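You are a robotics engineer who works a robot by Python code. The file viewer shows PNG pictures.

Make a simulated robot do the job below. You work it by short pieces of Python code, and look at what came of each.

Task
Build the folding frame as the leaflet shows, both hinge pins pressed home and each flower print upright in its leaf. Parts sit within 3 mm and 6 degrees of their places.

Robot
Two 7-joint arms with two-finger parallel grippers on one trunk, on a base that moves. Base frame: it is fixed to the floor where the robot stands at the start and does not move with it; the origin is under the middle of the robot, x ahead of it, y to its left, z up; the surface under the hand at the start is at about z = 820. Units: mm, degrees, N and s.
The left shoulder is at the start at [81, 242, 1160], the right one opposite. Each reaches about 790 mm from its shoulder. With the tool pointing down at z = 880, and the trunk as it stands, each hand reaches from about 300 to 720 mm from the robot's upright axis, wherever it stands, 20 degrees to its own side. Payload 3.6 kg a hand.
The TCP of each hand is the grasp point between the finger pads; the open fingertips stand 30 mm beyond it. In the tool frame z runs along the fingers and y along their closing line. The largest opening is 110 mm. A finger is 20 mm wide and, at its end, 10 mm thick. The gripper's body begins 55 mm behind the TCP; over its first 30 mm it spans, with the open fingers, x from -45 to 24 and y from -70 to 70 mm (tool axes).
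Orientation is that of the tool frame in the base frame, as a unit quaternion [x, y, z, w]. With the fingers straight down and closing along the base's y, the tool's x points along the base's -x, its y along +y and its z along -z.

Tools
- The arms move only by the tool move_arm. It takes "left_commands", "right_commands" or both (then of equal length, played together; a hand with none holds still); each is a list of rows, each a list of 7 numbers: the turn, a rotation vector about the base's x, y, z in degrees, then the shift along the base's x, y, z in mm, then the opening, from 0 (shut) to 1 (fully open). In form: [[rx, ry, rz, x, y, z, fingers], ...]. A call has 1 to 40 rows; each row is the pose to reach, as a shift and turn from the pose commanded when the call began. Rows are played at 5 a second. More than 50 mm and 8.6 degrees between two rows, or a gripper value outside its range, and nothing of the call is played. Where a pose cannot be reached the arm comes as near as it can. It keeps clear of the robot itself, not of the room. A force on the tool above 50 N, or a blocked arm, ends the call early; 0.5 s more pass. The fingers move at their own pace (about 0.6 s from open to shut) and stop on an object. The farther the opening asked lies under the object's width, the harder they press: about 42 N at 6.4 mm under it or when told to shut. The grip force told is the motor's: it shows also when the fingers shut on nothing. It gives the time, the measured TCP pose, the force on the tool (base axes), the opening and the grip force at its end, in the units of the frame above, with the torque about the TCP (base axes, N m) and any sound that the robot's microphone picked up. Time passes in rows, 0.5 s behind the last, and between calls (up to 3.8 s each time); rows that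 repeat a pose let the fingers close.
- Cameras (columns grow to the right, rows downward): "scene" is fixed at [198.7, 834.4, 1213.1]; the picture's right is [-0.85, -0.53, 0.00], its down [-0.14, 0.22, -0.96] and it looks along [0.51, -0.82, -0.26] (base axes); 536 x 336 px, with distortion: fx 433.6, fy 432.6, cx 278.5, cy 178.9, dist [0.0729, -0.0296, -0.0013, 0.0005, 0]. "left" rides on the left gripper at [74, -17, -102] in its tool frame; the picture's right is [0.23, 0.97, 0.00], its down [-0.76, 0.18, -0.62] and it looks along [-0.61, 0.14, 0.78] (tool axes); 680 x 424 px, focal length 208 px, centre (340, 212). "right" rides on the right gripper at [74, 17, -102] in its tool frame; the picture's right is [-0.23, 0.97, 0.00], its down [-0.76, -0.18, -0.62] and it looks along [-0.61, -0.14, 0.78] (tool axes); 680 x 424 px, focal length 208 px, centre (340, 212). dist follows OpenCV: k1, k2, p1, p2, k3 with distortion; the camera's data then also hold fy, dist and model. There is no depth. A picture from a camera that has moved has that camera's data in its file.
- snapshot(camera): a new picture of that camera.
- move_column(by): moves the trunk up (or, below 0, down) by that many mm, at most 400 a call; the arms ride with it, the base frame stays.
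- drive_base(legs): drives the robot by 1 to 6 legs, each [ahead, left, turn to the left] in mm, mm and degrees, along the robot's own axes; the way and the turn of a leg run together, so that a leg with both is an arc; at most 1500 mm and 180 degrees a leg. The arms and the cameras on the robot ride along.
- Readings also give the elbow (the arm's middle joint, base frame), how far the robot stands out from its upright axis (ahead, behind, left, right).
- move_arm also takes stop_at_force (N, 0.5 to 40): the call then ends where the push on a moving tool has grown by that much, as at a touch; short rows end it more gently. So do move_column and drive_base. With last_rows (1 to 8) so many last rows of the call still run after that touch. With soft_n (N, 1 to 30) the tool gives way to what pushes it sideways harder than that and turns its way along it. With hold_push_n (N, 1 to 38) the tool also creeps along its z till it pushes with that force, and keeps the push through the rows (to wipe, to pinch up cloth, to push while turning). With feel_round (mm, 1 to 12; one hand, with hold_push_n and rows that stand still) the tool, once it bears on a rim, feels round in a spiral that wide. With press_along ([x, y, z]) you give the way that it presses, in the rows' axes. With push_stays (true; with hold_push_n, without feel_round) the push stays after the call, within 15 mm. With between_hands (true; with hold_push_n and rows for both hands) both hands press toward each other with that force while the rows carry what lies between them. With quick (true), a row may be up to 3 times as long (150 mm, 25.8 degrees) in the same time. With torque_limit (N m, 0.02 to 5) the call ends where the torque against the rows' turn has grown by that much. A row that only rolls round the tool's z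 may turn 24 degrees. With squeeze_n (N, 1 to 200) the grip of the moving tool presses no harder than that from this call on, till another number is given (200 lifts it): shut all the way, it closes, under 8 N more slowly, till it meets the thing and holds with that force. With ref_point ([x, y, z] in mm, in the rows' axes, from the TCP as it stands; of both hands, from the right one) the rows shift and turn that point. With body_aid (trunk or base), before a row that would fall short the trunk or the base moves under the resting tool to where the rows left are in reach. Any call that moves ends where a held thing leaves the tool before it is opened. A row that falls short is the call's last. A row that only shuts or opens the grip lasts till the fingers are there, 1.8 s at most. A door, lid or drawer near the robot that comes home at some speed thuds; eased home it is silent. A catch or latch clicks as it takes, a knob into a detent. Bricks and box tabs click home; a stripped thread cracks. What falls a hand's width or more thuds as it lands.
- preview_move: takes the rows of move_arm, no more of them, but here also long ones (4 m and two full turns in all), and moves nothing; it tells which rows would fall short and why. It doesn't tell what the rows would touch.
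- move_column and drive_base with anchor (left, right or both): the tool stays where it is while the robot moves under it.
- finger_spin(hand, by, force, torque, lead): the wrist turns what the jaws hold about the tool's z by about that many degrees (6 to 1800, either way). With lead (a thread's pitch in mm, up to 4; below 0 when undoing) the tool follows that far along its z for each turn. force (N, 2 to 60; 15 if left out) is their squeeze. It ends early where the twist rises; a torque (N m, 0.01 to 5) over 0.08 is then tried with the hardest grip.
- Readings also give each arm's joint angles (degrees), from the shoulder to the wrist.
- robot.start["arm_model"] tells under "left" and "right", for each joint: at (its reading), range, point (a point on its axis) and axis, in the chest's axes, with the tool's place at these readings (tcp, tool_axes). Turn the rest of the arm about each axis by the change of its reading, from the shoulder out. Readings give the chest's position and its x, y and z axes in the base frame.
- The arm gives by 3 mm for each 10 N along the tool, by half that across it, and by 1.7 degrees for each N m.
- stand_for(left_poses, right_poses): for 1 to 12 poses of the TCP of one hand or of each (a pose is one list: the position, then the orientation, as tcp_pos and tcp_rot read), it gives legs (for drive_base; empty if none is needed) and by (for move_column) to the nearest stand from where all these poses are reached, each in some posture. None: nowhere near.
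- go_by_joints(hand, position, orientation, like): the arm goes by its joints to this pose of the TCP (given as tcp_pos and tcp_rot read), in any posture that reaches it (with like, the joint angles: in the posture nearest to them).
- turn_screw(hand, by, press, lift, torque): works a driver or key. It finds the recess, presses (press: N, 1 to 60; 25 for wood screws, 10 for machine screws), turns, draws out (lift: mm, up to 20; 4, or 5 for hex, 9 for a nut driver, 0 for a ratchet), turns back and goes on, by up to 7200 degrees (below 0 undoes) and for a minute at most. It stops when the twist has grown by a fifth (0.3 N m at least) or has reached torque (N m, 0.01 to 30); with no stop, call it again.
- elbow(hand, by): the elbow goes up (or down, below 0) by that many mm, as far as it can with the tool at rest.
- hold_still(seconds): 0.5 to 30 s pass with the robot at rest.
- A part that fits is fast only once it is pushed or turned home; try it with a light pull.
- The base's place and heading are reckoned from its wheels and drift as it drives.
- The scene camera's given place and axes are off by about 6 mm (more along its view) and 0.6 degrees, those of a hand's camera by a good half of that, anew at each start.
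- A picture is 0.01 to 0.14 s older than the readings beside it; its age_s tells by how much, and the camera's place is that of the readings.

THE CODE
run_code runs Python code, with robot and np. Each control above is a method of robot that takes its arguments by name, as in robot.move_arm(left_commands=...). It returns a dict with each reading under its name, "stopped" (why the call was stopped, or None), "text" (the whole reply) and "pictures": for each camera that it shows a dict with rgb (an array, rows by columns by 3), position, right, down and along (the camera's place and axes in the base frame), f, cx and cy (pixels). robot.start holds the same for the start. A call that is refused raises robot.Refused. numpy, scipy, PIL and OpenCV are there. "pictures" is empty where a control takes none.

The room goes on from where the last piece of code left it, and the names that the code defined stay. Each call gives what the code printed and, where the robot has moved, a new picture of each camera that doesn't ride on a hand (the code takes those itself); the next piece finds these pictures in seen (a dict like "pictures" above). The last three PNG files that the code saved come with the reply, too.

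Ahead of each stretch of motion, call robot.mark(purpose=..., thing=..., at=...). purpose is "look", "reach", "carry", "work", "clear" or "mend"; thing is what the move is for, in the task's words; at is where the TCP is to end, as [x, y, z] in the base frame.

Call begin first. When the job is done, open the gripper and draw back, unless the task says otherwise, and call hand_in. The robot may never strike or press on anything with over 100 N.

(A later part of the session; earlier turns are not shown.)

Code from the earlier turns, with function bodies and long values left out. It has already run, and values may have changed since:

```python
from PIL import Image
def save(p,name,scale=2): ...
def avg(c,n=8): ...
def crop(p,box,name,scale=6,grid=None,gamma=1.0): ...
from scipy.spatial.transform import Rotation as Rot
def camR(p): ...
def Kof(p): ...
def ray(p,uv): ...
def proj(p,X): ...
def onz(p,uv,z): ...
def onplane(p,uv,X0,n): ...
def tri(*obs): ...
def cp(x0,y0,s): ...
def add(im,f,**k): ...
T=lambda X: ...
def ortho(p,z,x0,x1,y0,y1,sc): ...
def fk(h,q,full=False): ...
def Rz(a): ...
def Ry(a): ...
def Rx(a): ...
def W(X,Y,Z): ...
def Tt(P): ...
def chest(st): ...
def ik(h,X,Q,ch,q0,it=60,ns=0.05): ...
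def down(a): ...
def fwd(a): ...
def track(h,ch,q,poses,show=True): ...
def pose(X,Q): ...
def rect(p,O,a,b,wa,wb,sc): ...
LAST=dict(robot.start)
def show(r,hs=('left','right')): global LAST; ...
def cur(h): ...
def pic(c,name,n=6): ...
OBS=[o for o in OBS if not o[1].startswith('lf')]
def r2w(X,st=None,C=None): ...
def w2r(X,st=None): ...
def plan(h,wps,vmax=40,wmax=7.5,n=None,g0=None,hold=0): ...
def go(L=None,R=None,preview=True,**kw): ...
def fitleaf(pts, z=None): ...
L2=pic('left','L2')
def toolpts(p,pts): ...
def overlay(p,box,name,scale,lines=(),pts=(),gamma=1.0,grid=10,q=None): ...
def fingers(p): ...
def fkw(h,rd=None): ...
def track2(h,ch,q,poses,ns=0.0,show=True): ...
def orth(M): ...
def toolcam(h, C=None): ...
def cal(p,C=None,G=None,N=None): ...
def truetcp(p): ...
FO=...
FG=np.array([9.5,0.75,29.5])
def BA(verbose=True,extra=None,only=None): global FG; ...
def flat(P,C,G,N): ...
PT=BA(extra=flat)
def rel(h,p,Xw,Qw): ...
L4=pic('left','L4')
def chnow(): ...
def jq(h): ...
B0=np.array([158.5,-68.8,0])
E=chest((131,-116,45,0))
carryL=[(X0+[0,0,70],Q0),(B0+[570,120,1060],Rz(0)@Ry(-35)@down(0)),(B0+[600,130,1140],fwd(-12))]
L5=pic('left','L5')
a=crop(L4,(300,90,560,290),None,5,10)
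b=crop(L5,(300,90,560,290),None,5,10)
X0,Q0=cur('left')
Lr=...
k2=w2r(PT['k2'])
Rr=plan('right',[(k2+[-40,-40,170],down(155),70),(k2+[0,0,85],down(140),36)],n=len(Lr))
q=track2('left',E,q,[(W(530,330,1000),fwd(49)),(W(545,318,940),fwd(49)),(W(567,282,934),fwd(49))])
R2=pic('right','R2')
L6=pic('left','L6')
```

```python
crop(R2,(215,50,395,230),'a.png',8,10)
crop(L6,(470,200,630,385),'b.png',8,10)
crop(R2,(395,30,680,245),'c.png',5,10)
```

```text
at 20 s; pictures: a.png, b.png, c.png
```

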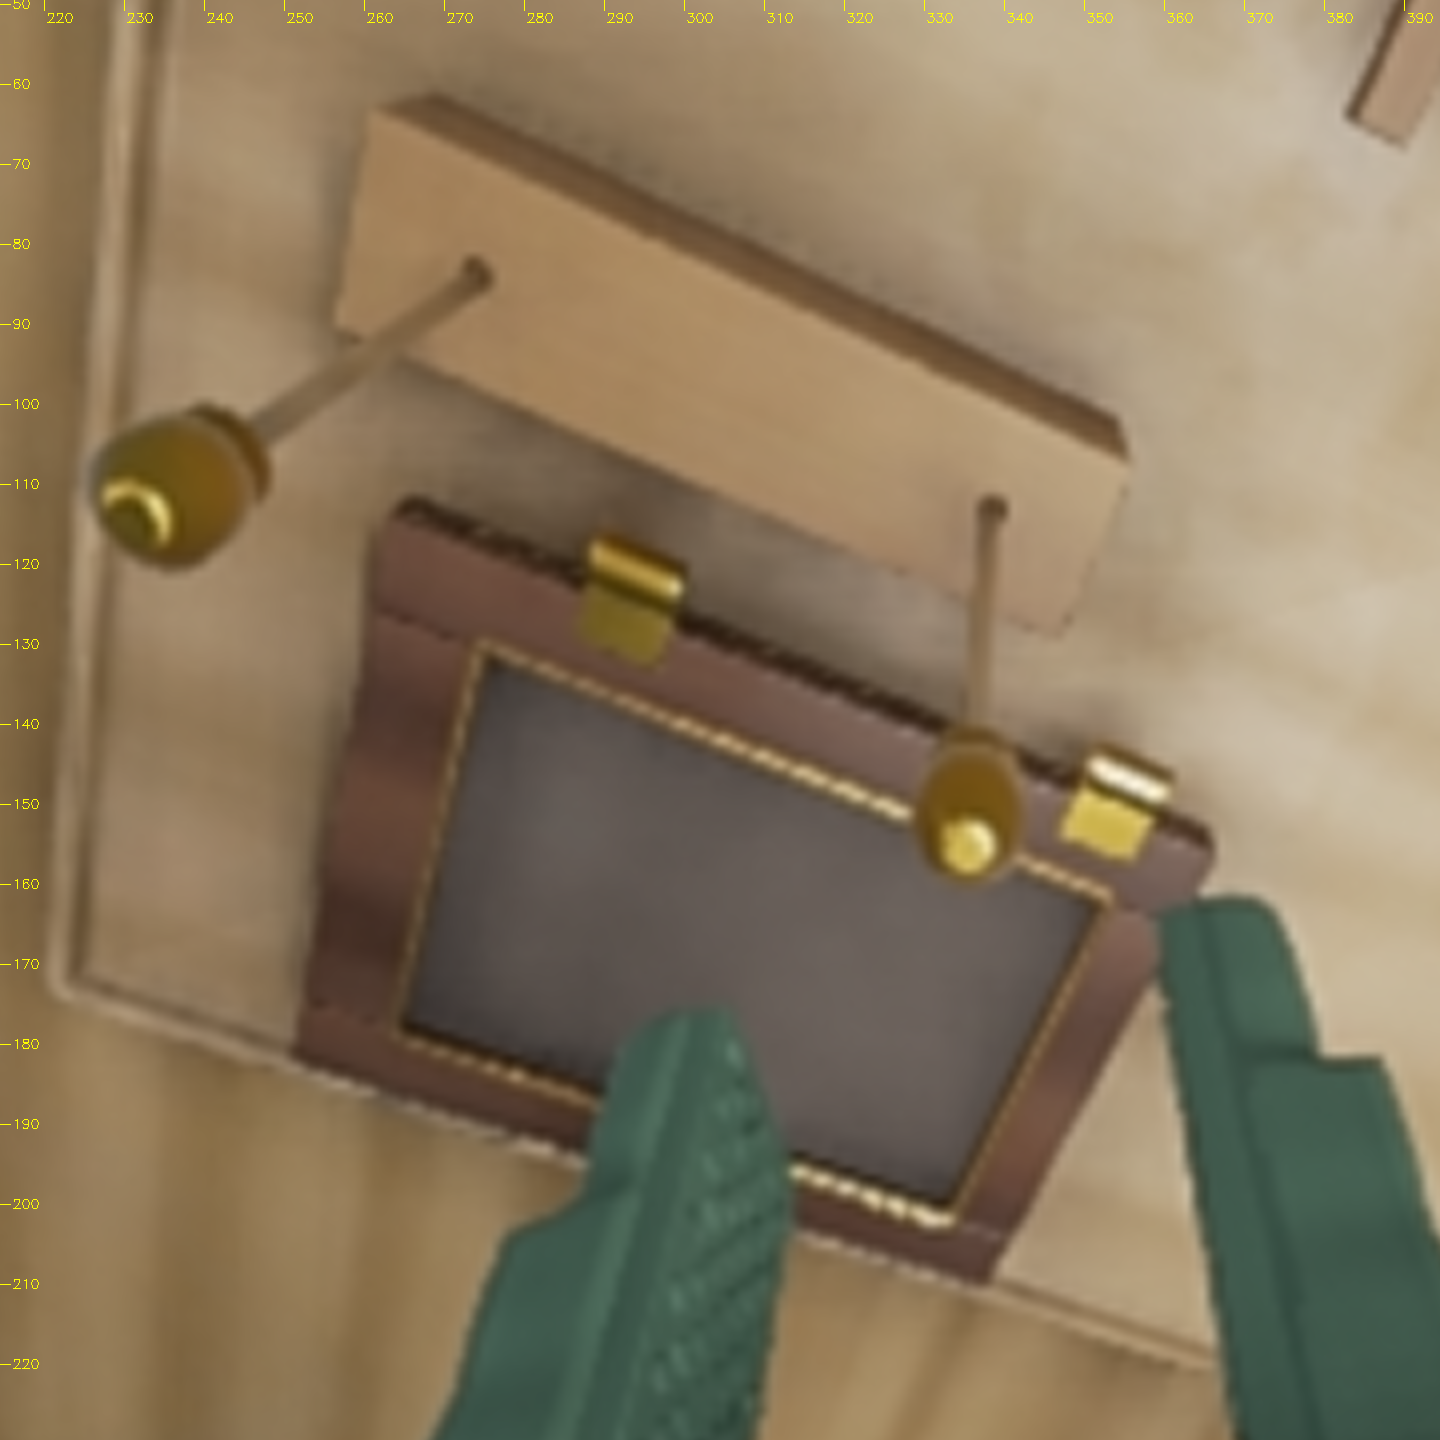

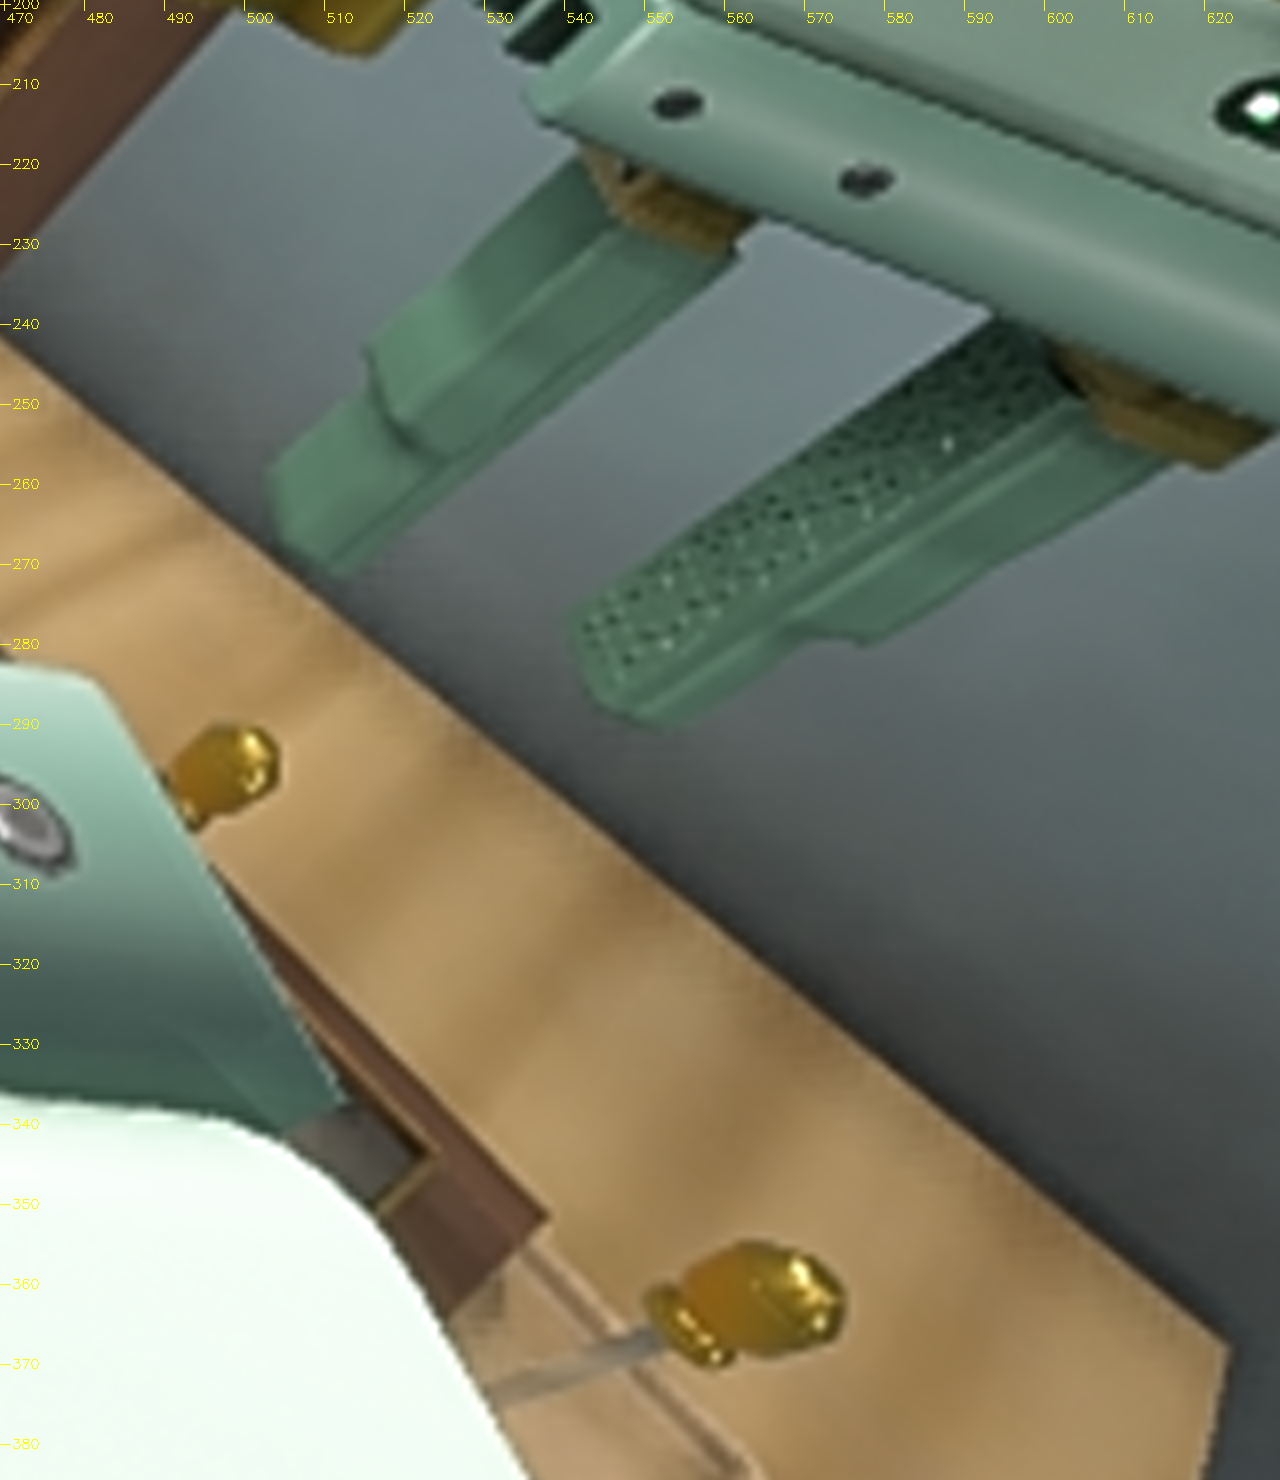

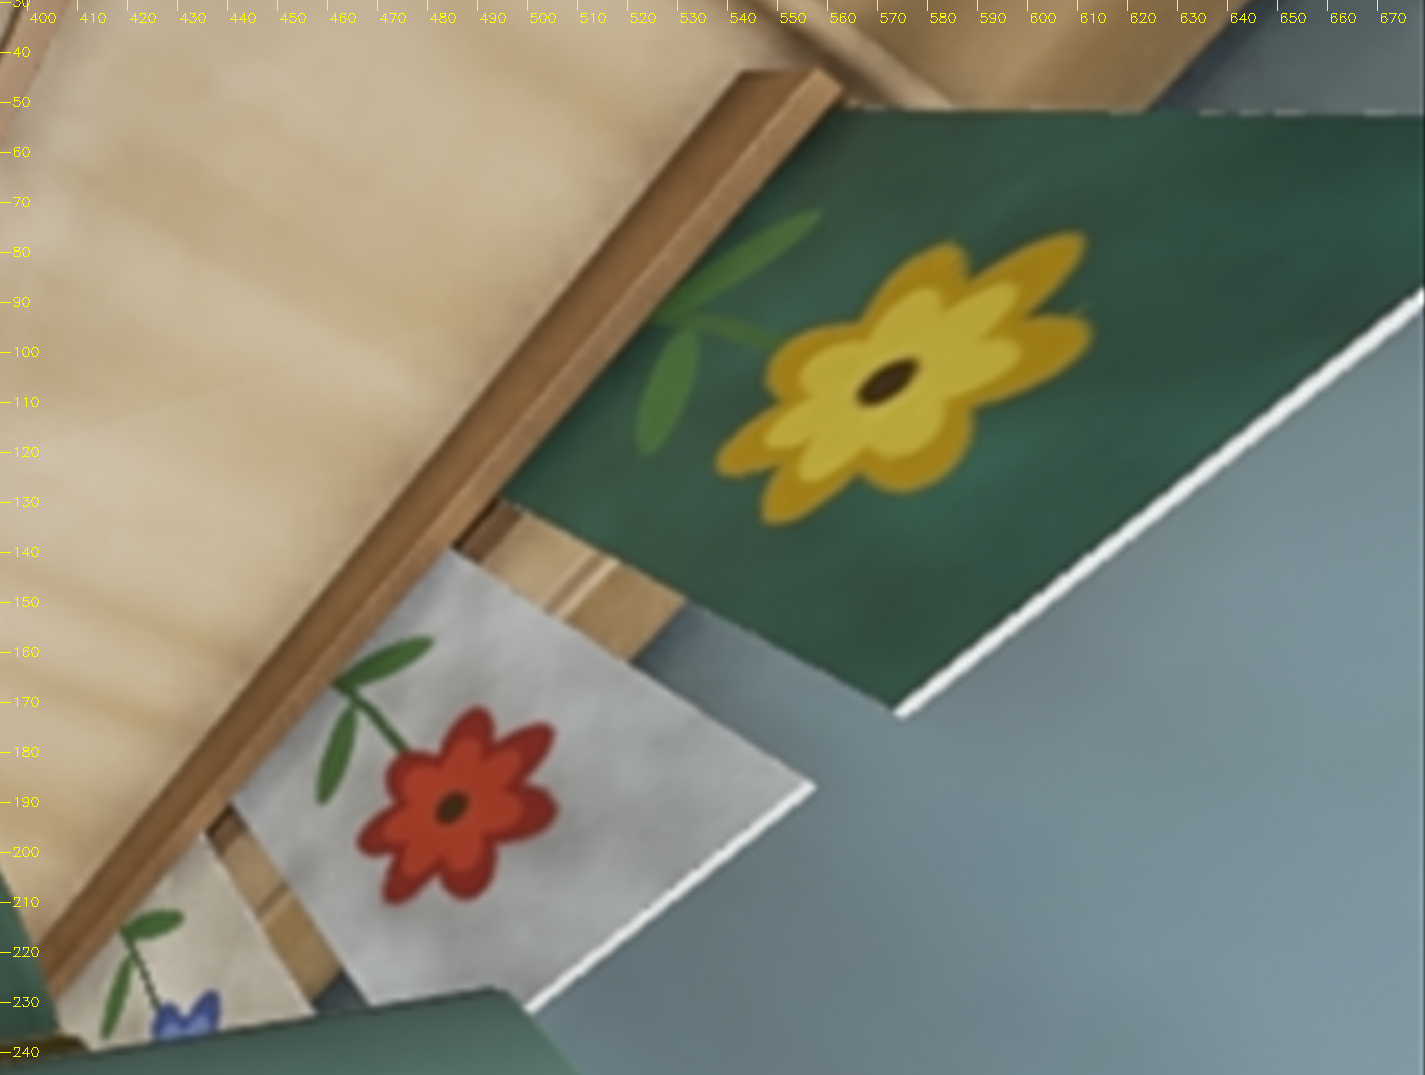

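```python
add('R2',cp(215,50,8),Bnp=(373,112),Bnm=(335,327),Bfp=(1130,461),p1b=(476,274),p2b=(992,508),Rnp=(378,530),Rfp=(1215,850),Rnm=(291,1057),Rfm=(990,1286),Rwnp=(482,645),Rwfp=(1110,897),Rwnm=(398,1039),Rwfm=(950,1222),p2t=(967,846),k2=(968,812),p1t=(133,516),k1=(168,493))
add('L6',cp(470,200,8),k2=(226,769),p2t=(262,756),k1=(765,1298),p1t=(820,1288),Rnm=(550,1216),Rwnm=(436,1156))
add('L2',cp(440,125,6),p2t=(962,1333))
add('R2',cp(395,30,5),yTR=(900,714),rTL=(812,787),yC=(887,382),rC=(452,807))
add('S0',cp(170,120,7),yTL=(136,250),yTR=(275,196),rTL=(296,188),rTR=(412,138),bTL=(423,134),bTR=(526,94),yC=(216,395),rC=(361,322),bC=(480,262))
add('L1',cp(210,145,6),yC=(260,570));add('R1',cp(220,135,6),rC=(1245,585))
f=cp(215,50,8);FO+=[('right',36.1,1,-1,f(726,1008)),('right',36.1,-1,-1,f(794,1190)),('right',36.1,1,1,f(1159,910))]
f=cp(270,130,9);FO+=[('left',32.6,1,-1,f(400,385)),('left',32.6,1,1,f(828,478))]
OBS=[o for o in OBS if not (o[0] in('L0','L1') and o[1] in('k1','k2'))]
PT=BA(extra=flat,only=['R2','L6'])
print([(proj(toolcam(h),[sx*FG[0],sy*(w/2+FG[1]),FG[2]])[0]-uv).round(1).tolist() for h,w,sx,sy,uv in FO])
X,Q=truetcp(R2);print(X,R2['tcp'][0],w2r(X))
for n in ['p2b','k2','p2t']: print(n,Q.T@(PT[n]-X))
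def pinmodel(top,d,L=26):
    return [[top,top-d*176]]
d=PT['p2t']-PT['p2b'];d/=np.linalg.norm(d);print(d,np.degrees(np.arccos(d[2])))
overlay(L2,(460,190,630,360),'a.png',8,[[PT['p2b'],PT['p2t']]],[PT['p2t']-d*k for k in (0,5,10,15,20,25,30)])
```

```text
{'scene': array([ 2.37,  2.22, -4.82,  0.17, -0.07,  0.27]), 'left': array([ 3.68, -5.22, -3.69,  0.12, -0.01,  0.13]), 'right': array([ 2.47, -0.69,  1.14,  0.17, -0.27, -0.28])} {'0': array([0., 0., 0.]), 'A': array([ 0.39, -1.15,  0.08])} [ 9.45  0.92 29.52] {'R2': array([ 0.25, -0.25,  0.94,  0.01, -0.02, -0.08]), 'L6': array([ 0.09, -0.23, -0.33,  0.03,  0.01, -0.02])}
Bfp [740.8 -98.4 865.9] L0(0.1,0.1) R0(0.4,-0.4) S0(0.2,0.1) L1(0.1,0.0) R1(-0.1,-0.2) L2(-0.0,0.2) R2(0.2,0.6)
Bnm [ 623.5 -160.6  866.5] L0(0.2,-0.4) R0(-0.1,-0.0) S0(-0.3,-0.3) L1(-0.2,-0.2) R1(0.1,0.1) R2(0.2,-0.0)
Bnp [ 615.8 -130.4  865.3] L0(-0.1,-0.0) R0(-0.5,-0.2) S0(-0.6,0.2) L1(0.0,0.4) R1(-0.0,0.2) R2(-0.3,-0.2)
Rfm [ 834.1 -265.1  854.1] L0(-0.0,0.2) R0(0.1,-0.2) S0(-0.2,-0.1) R1(0.0,0.4) L2(-0.1,-0.1) R2(-0.4,0.2)
Rfp [ 803.4 -145.4  854. ] L0(-0.2,0.2) R0(0.2,0.3) S0(0.6,-0.4) L1(0.2,-0.1) R1(0.1,0.0) L2(-0.1,-0.1) R2(0.0,0.3)
Rnm [ 670.9 -305.9  854.3] L0(0.0,-0.6) R0(-0.3,0.4) S0(0.3,-0.2) L1(0.2,0.1) R1(-0.1,0.0) R2(0.2,0.2) L6(-0.5,0.6)
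Rnp [ 640.9 -187.7  853.9] L0(-0.5,0.8) R0(-0.4,0.3) L1(-1.1,-0.1) R1(-0.1,0.3) L2(-0.7,0.1) R2(1.3,-1.5)
Rwfm [ 814.2 -254.2  854.7] R1(0.0,-0.3) L2(0.1,-0.2) R2(-0.2,-0.0)
Rwfp [ 792.2 -165.6  854.9] L1(0.0,-0.1) R1(-0.3,-0.5) L2(0.1,-0.1) R2(0.1,-0.0)
Rwnm [ 687.4 -285.8  855.7] R1(-0.1,0.1) R2(0.0,-0.2) L6(0.0,-0.1)
Rwnp [ 664.7 -197.6  854.5] L1(-0.1,-0.3) R1(0.3,-0.4) L2(0.4,-0.1) R2(0.2,-0.1)
k1 [ 640.  -143.1  994.8] R1(-0.1,0.1) S0(-0.2,-0.0) R2(0.2,-0.0) L6(0.2,0.2)
k2 [ 725.5 -122.   993.2] R1(-0.3,0.2) S0(-0.0,0.3) L2(-0.1,0.2) R2(0.2,0.2) L6(-0.3,0.4)
p1b [ 638.5 -140.   866.5] L0(-0.3,-0.4) R0(0.0,0.3) S0(0.3,0.2) L1(0.2,-0.2) R1(0.3,0.4) L2(0.1,0.0) R2(0.1,-0.0)
p1t [ 639.6 -143.9 1002.8] L0(0.7,0.1) S0(0.3,0.4) R2(-0.3,0.1) L6(0.2,-0.4)
p2b [ 725.7 -118.3  866.7] L0(-0.1,-0.2) R0(0.1,0.0) S0(0.1,-0.0) L1(0.3,-0.1) R1(0.2,0.3) L2(-0.0,0.1) R2(0.0,0.2)
p2t [ 724.8 -122.1 1002.8] L0(0.9,-0.0) S0(0.1,0.2) R2(-0.4,-0.1) L6(0.2,-0.9) L2(0.0,0.0)
rC [945.2 -63.1 929.1] R2(-0.1,-0.1) S0(0.1,0.1) R1(0.2,0.5)
rTL [933.9 -13.9 992.8] R2(-0.1,-0.1) S0(-0.1,-0.2)
yC [916.2  53.2 929.6] R2(-0.1,-0.1) S0(-0.0,0.2) L1(-0.2,0.4)
yTR [928.7   3.5 992.9] R2(-0.0,-0.0) S0(-0.1,-0.1)
[[0.1, 0.8], [0.3, 0.1], [0.0, -0.4], [-0.4, -0.1], [0.2, 0.4], [1.7, -0.7], [-0.2, -0.6], [-0.5, -0.2], [-0.3, 0.0], [0.3, 0.0], [0.0, 1.0], [0.7, -0.3], [0.3, -1.4], [-0.2, 0.5], [-0.0, 0.2], [-0.5, -0.4]]
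[ 725.73 -121.54 1077.67] [ 725.3 -121.3 1077.5] [ 725.04 -120.57 1077.67]
p2b [  1.63   2.97 210.94]
k2 [-0.25 -0.31 84.48]
p2t [ 0.18 -0.83 74.89]
[-0.01 -0.03  1.  ] 1.6514933693613214
at 20 s; pictures: a.png
```

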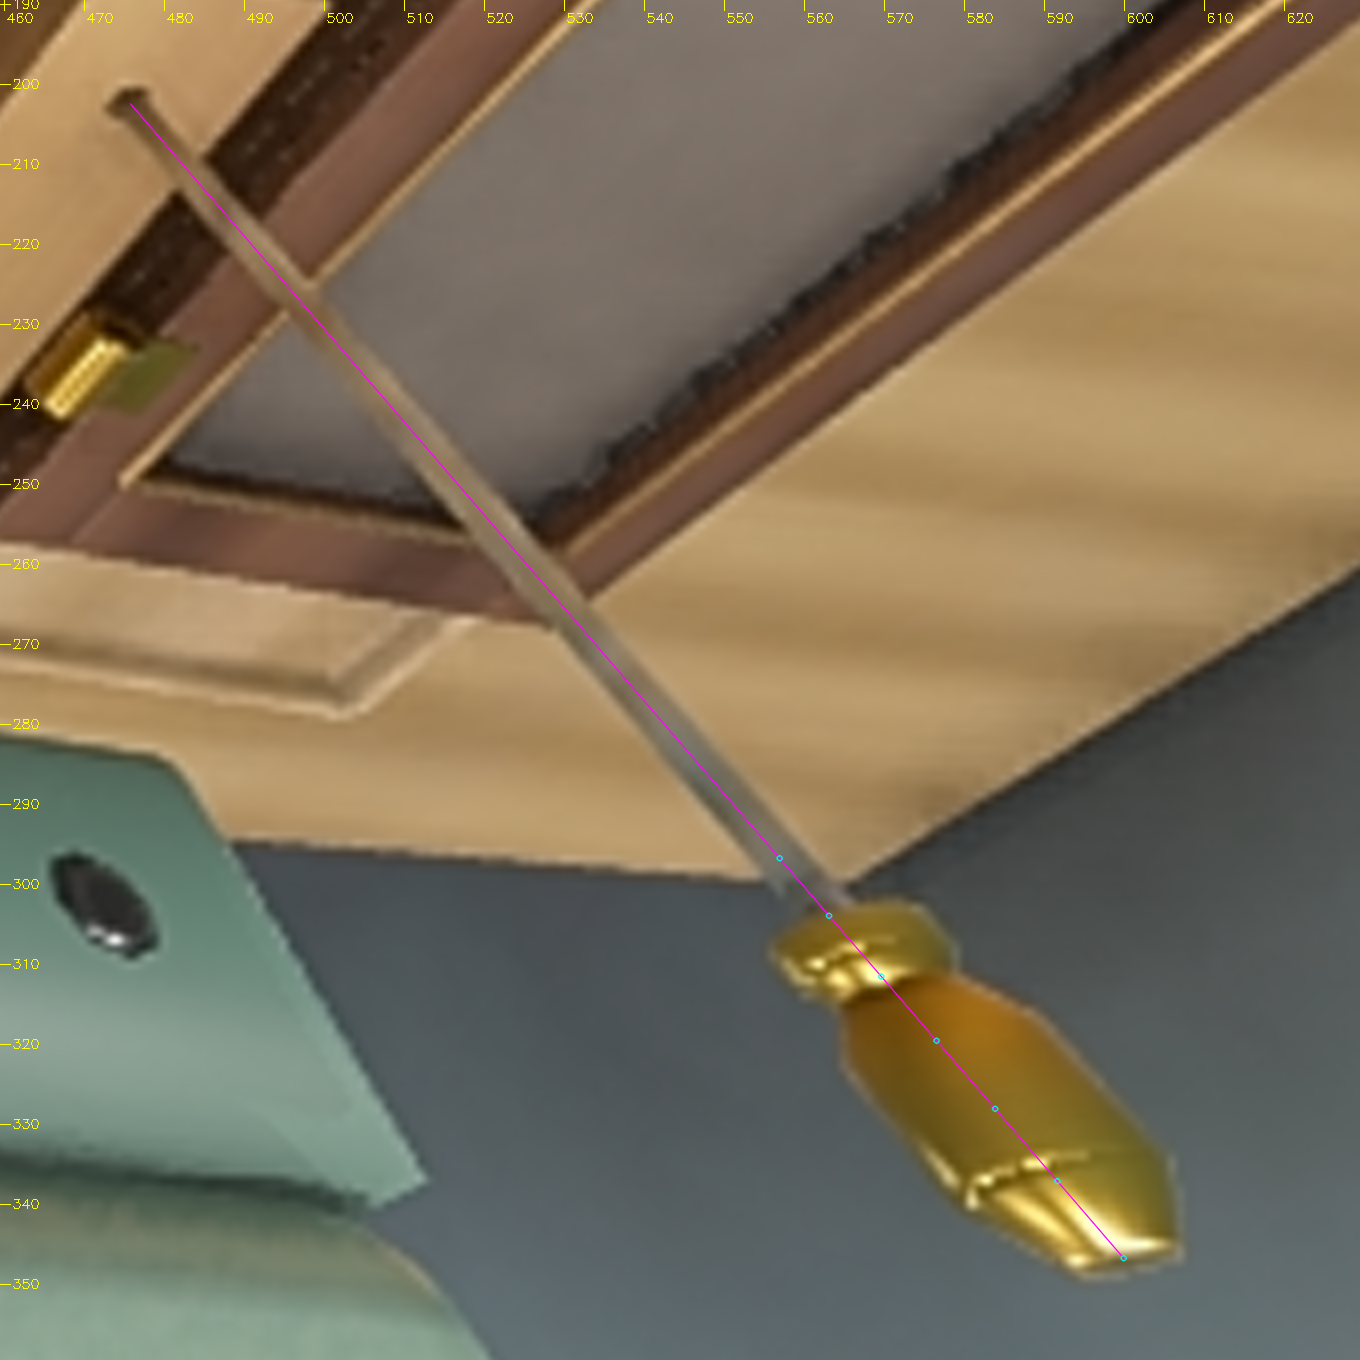

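```python
def align(Q,zdir):
    z=Q[:,2];ax=np.cross(z,zdir);return Rot.from_rotvec(ax/np.linalg.norm(ax)*np.arcsin(np.linalg.norm(ax))).as_matrix()@Q
dp=d.copy()
Xg,Qg=rel('right',R2,PT['p2t']+dp*11,align(down(140),-dp))
robot.mark(purpose='reach',thing='hinge pin',at=list(Xg))
rows=plan('right',[(Xg+dp*30,Qg,30),(Xg,Qg,26)],vmax=18)
rows+= [rows[-1][:6]+[0.0]]*4
r=go(R=rows)
R3=pic('right','R3');L7=pic('left','L7')
crop(R3,(280,100,400,260),'a.png',8,10);crop(L7,(440,220,600,340),'b.png',8,10)
```

```text
t 22.5 stopped None base [158.5, -68.8, -0.0]
right [723.2, -120.0, 1012.7] [0.343, 0.939, 0.015, -0.002] F [-0.5, -0.9, 0.0] T [-0.09, 0.01, 0.0] w 11.3 g 41.3 q [110.9, 13.3, -100.0, 72.1, -108.7, 102.5, -114.5]
  | right joints allow a turn about the tool's z of: [310.0, -60.0]
at 23 s; pictures: scene, a.png, b.png
```

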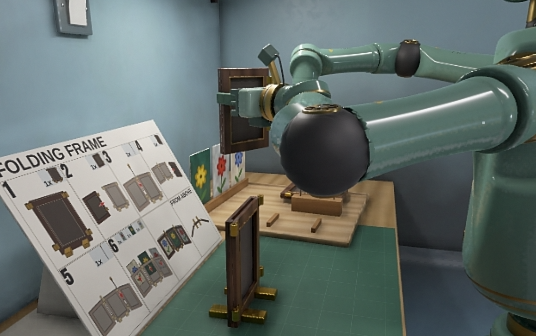

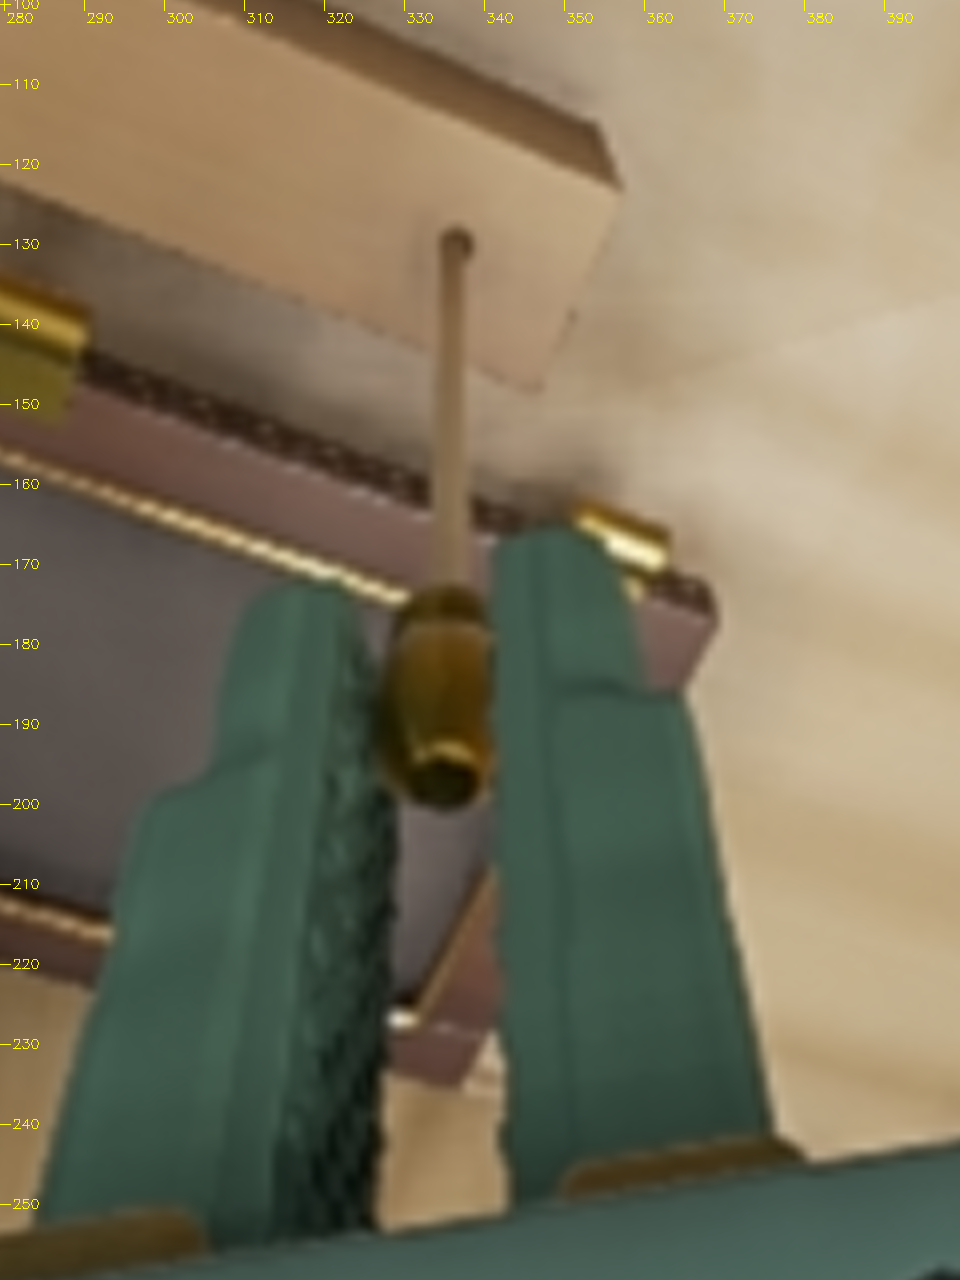

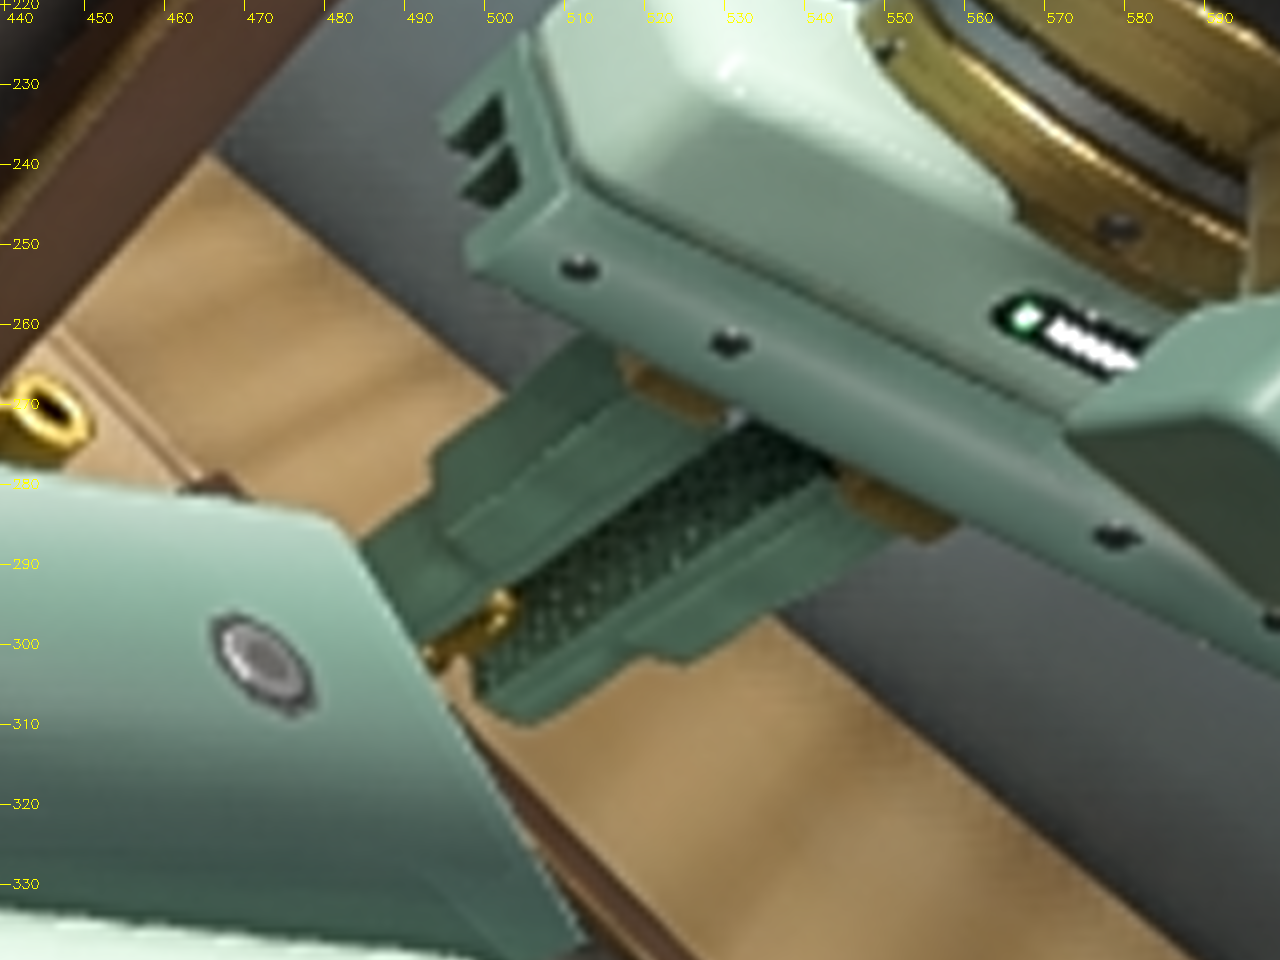

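```python
X0,Q0=cur('right')
robot.mark(purpose='carry',thing='hinge pin',at=list(W(648,186,1190)))
rows=plan('right',[(X0+dp*30,Q0,None),(X0+dp*60,Q0,None),(X0+[3,-15,120],down(140),None),(B0+[580,-153,1208],down(140),None)],vmax=25)
r=go(R=rows)
R4=pic('right','R4');L8=pic('left','L8');S1=pic('scene','S1')
crop(R4,(280,100,400,220),'a.png',10,10);save(L8,'b.png');save(S1,'c.png',3)
```

```text
t 25.6 stopped None base [158.5, -68.8, -0.0]
right [739.3, -223.7, 1208.9] [0.342, 0.94, 0.002, 0.001] F [-0.6, 0.6, -0.2] T [0.01, 0.0, 0.0] w 11.3 g 41.9 q [133.9, 15.8, -109.6, 54.5, -103.3, 127.0, -148.8]
  | right joints allow a turn about the tool's z of: [340.0, -20.0]
at 26 s; pictures: scene, a.png, b.png, c.png
```

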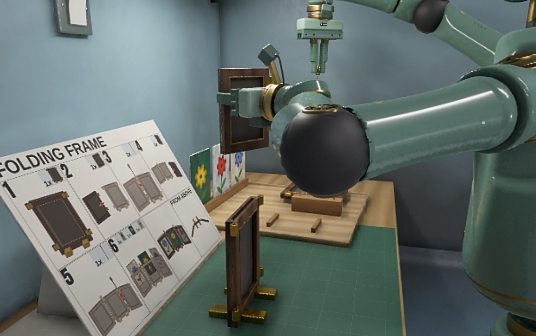

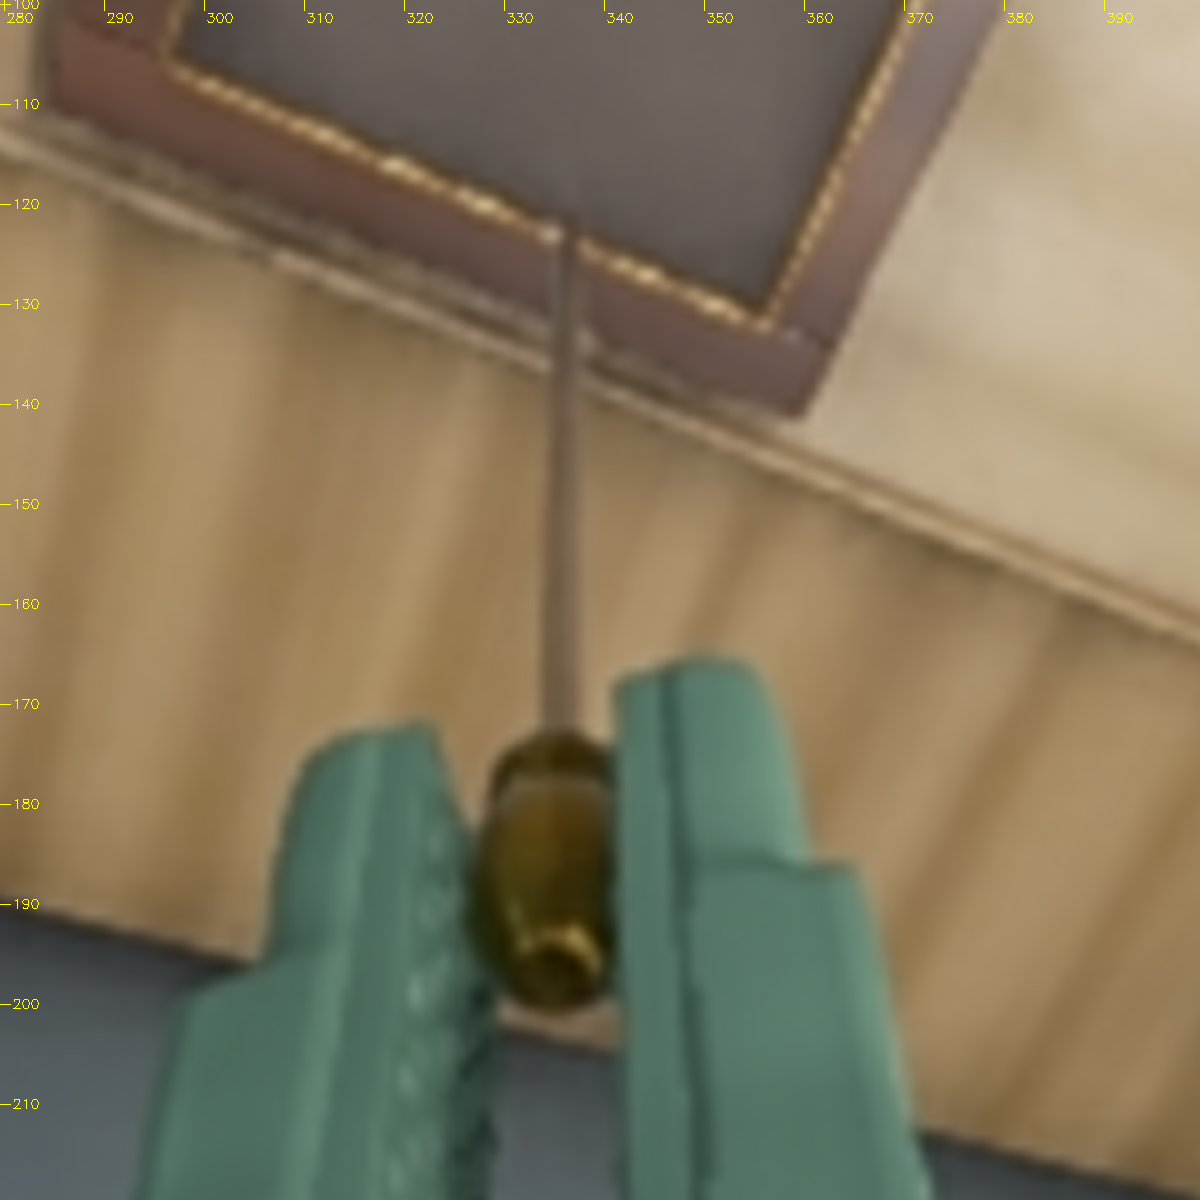

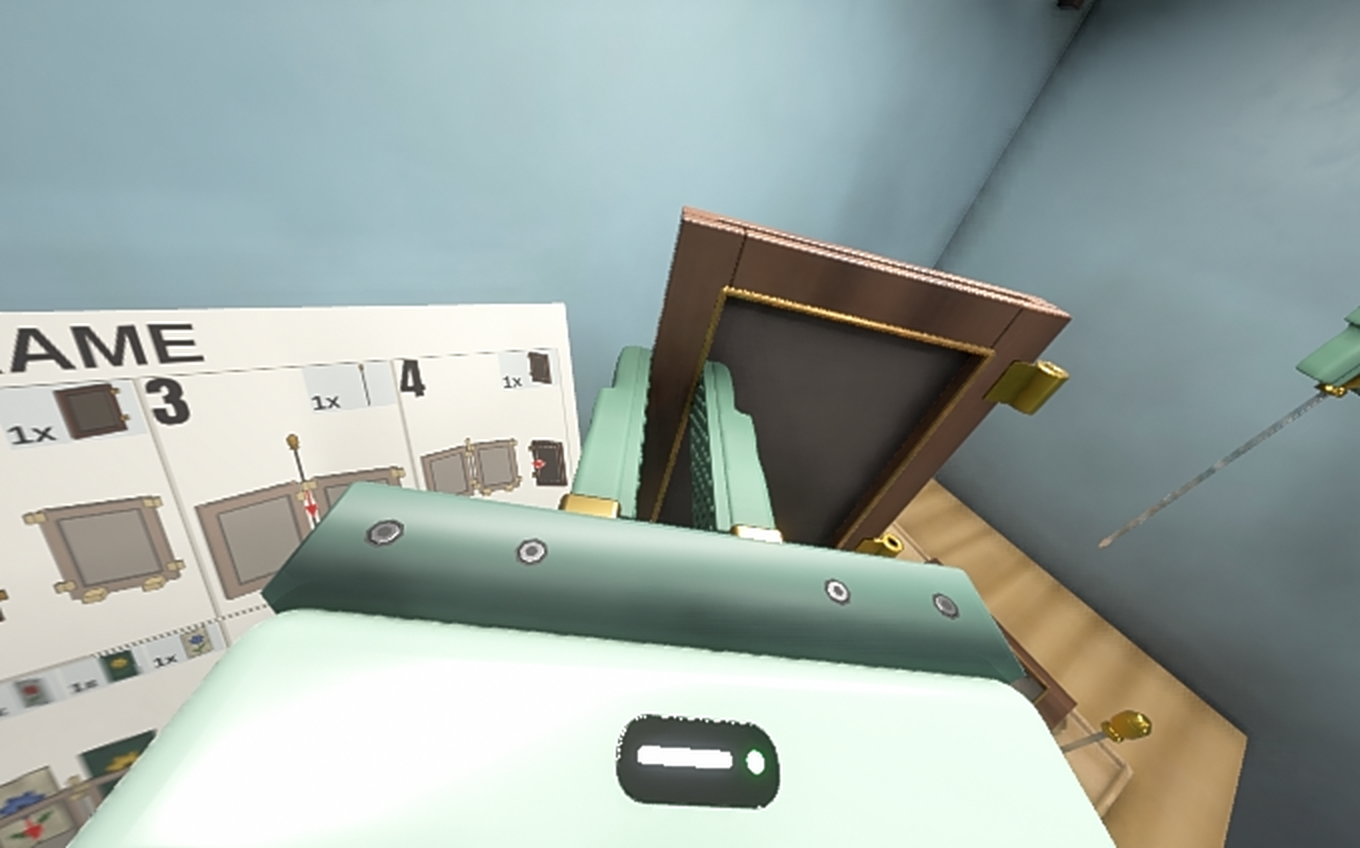

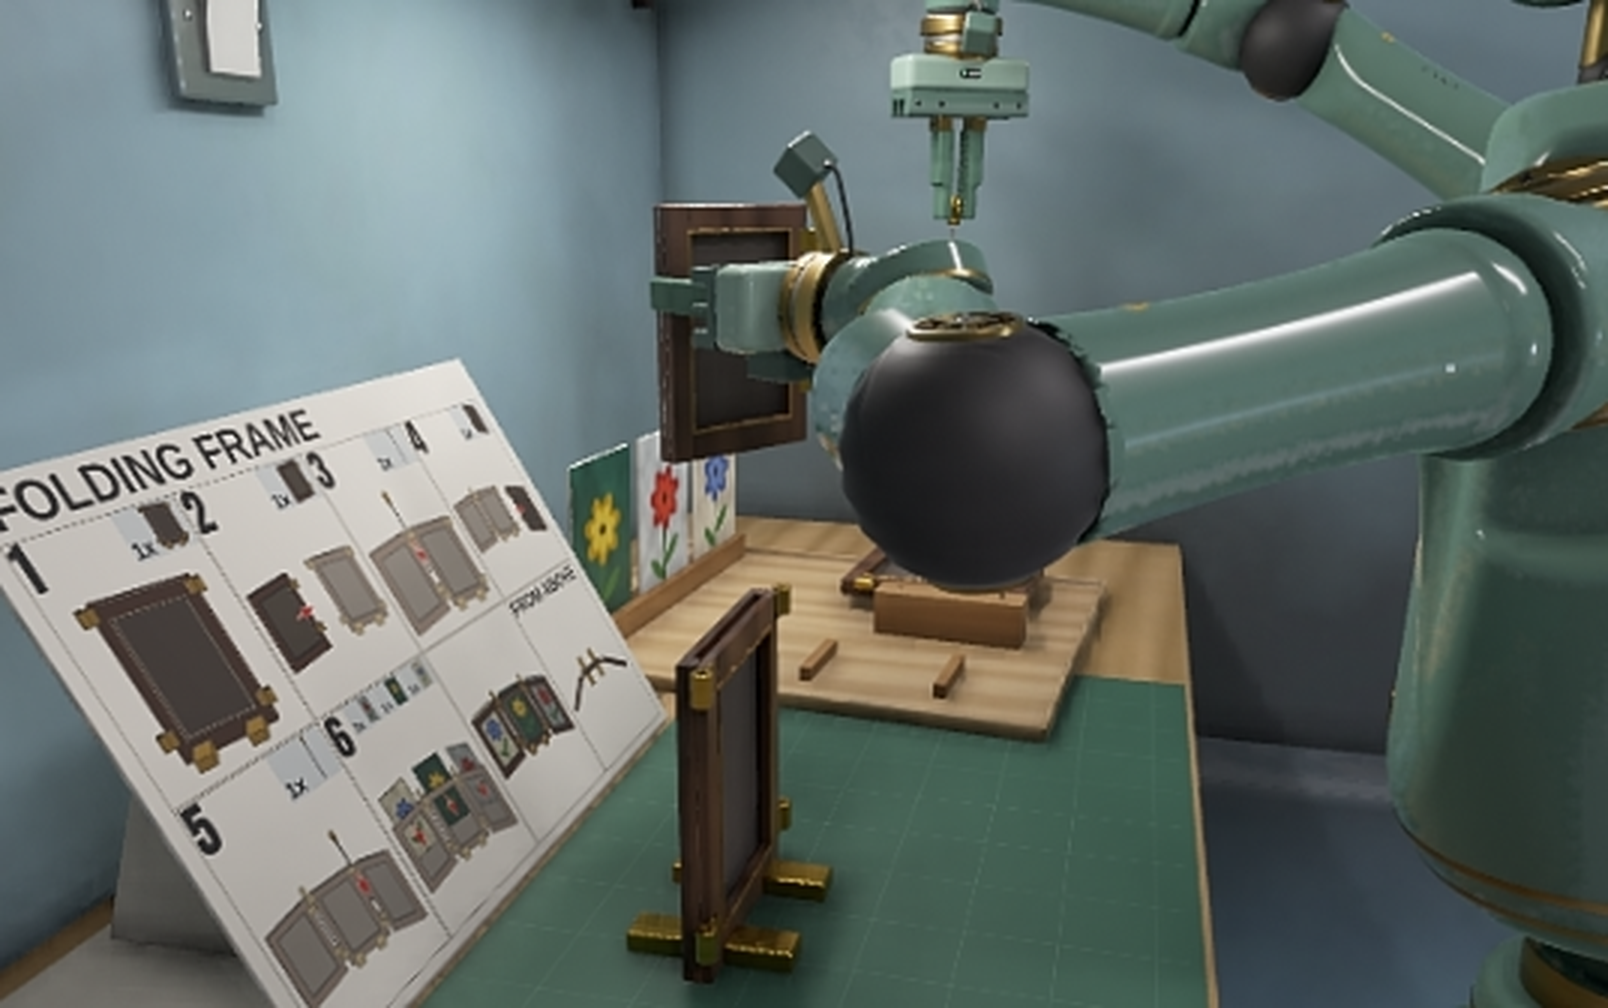

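```python
crop(L8,(540,170,680,290),'a.png',10,10,gamma=0.7)
crop(L8,(410,140,550,290),'b.png',9,10,gamma=0.7)
crop(S1,(205,55,285,165),'c.png',11,10,gamma=0.7)
```

```text
at 26 s; pictures: a.png, b.png, c.png
```

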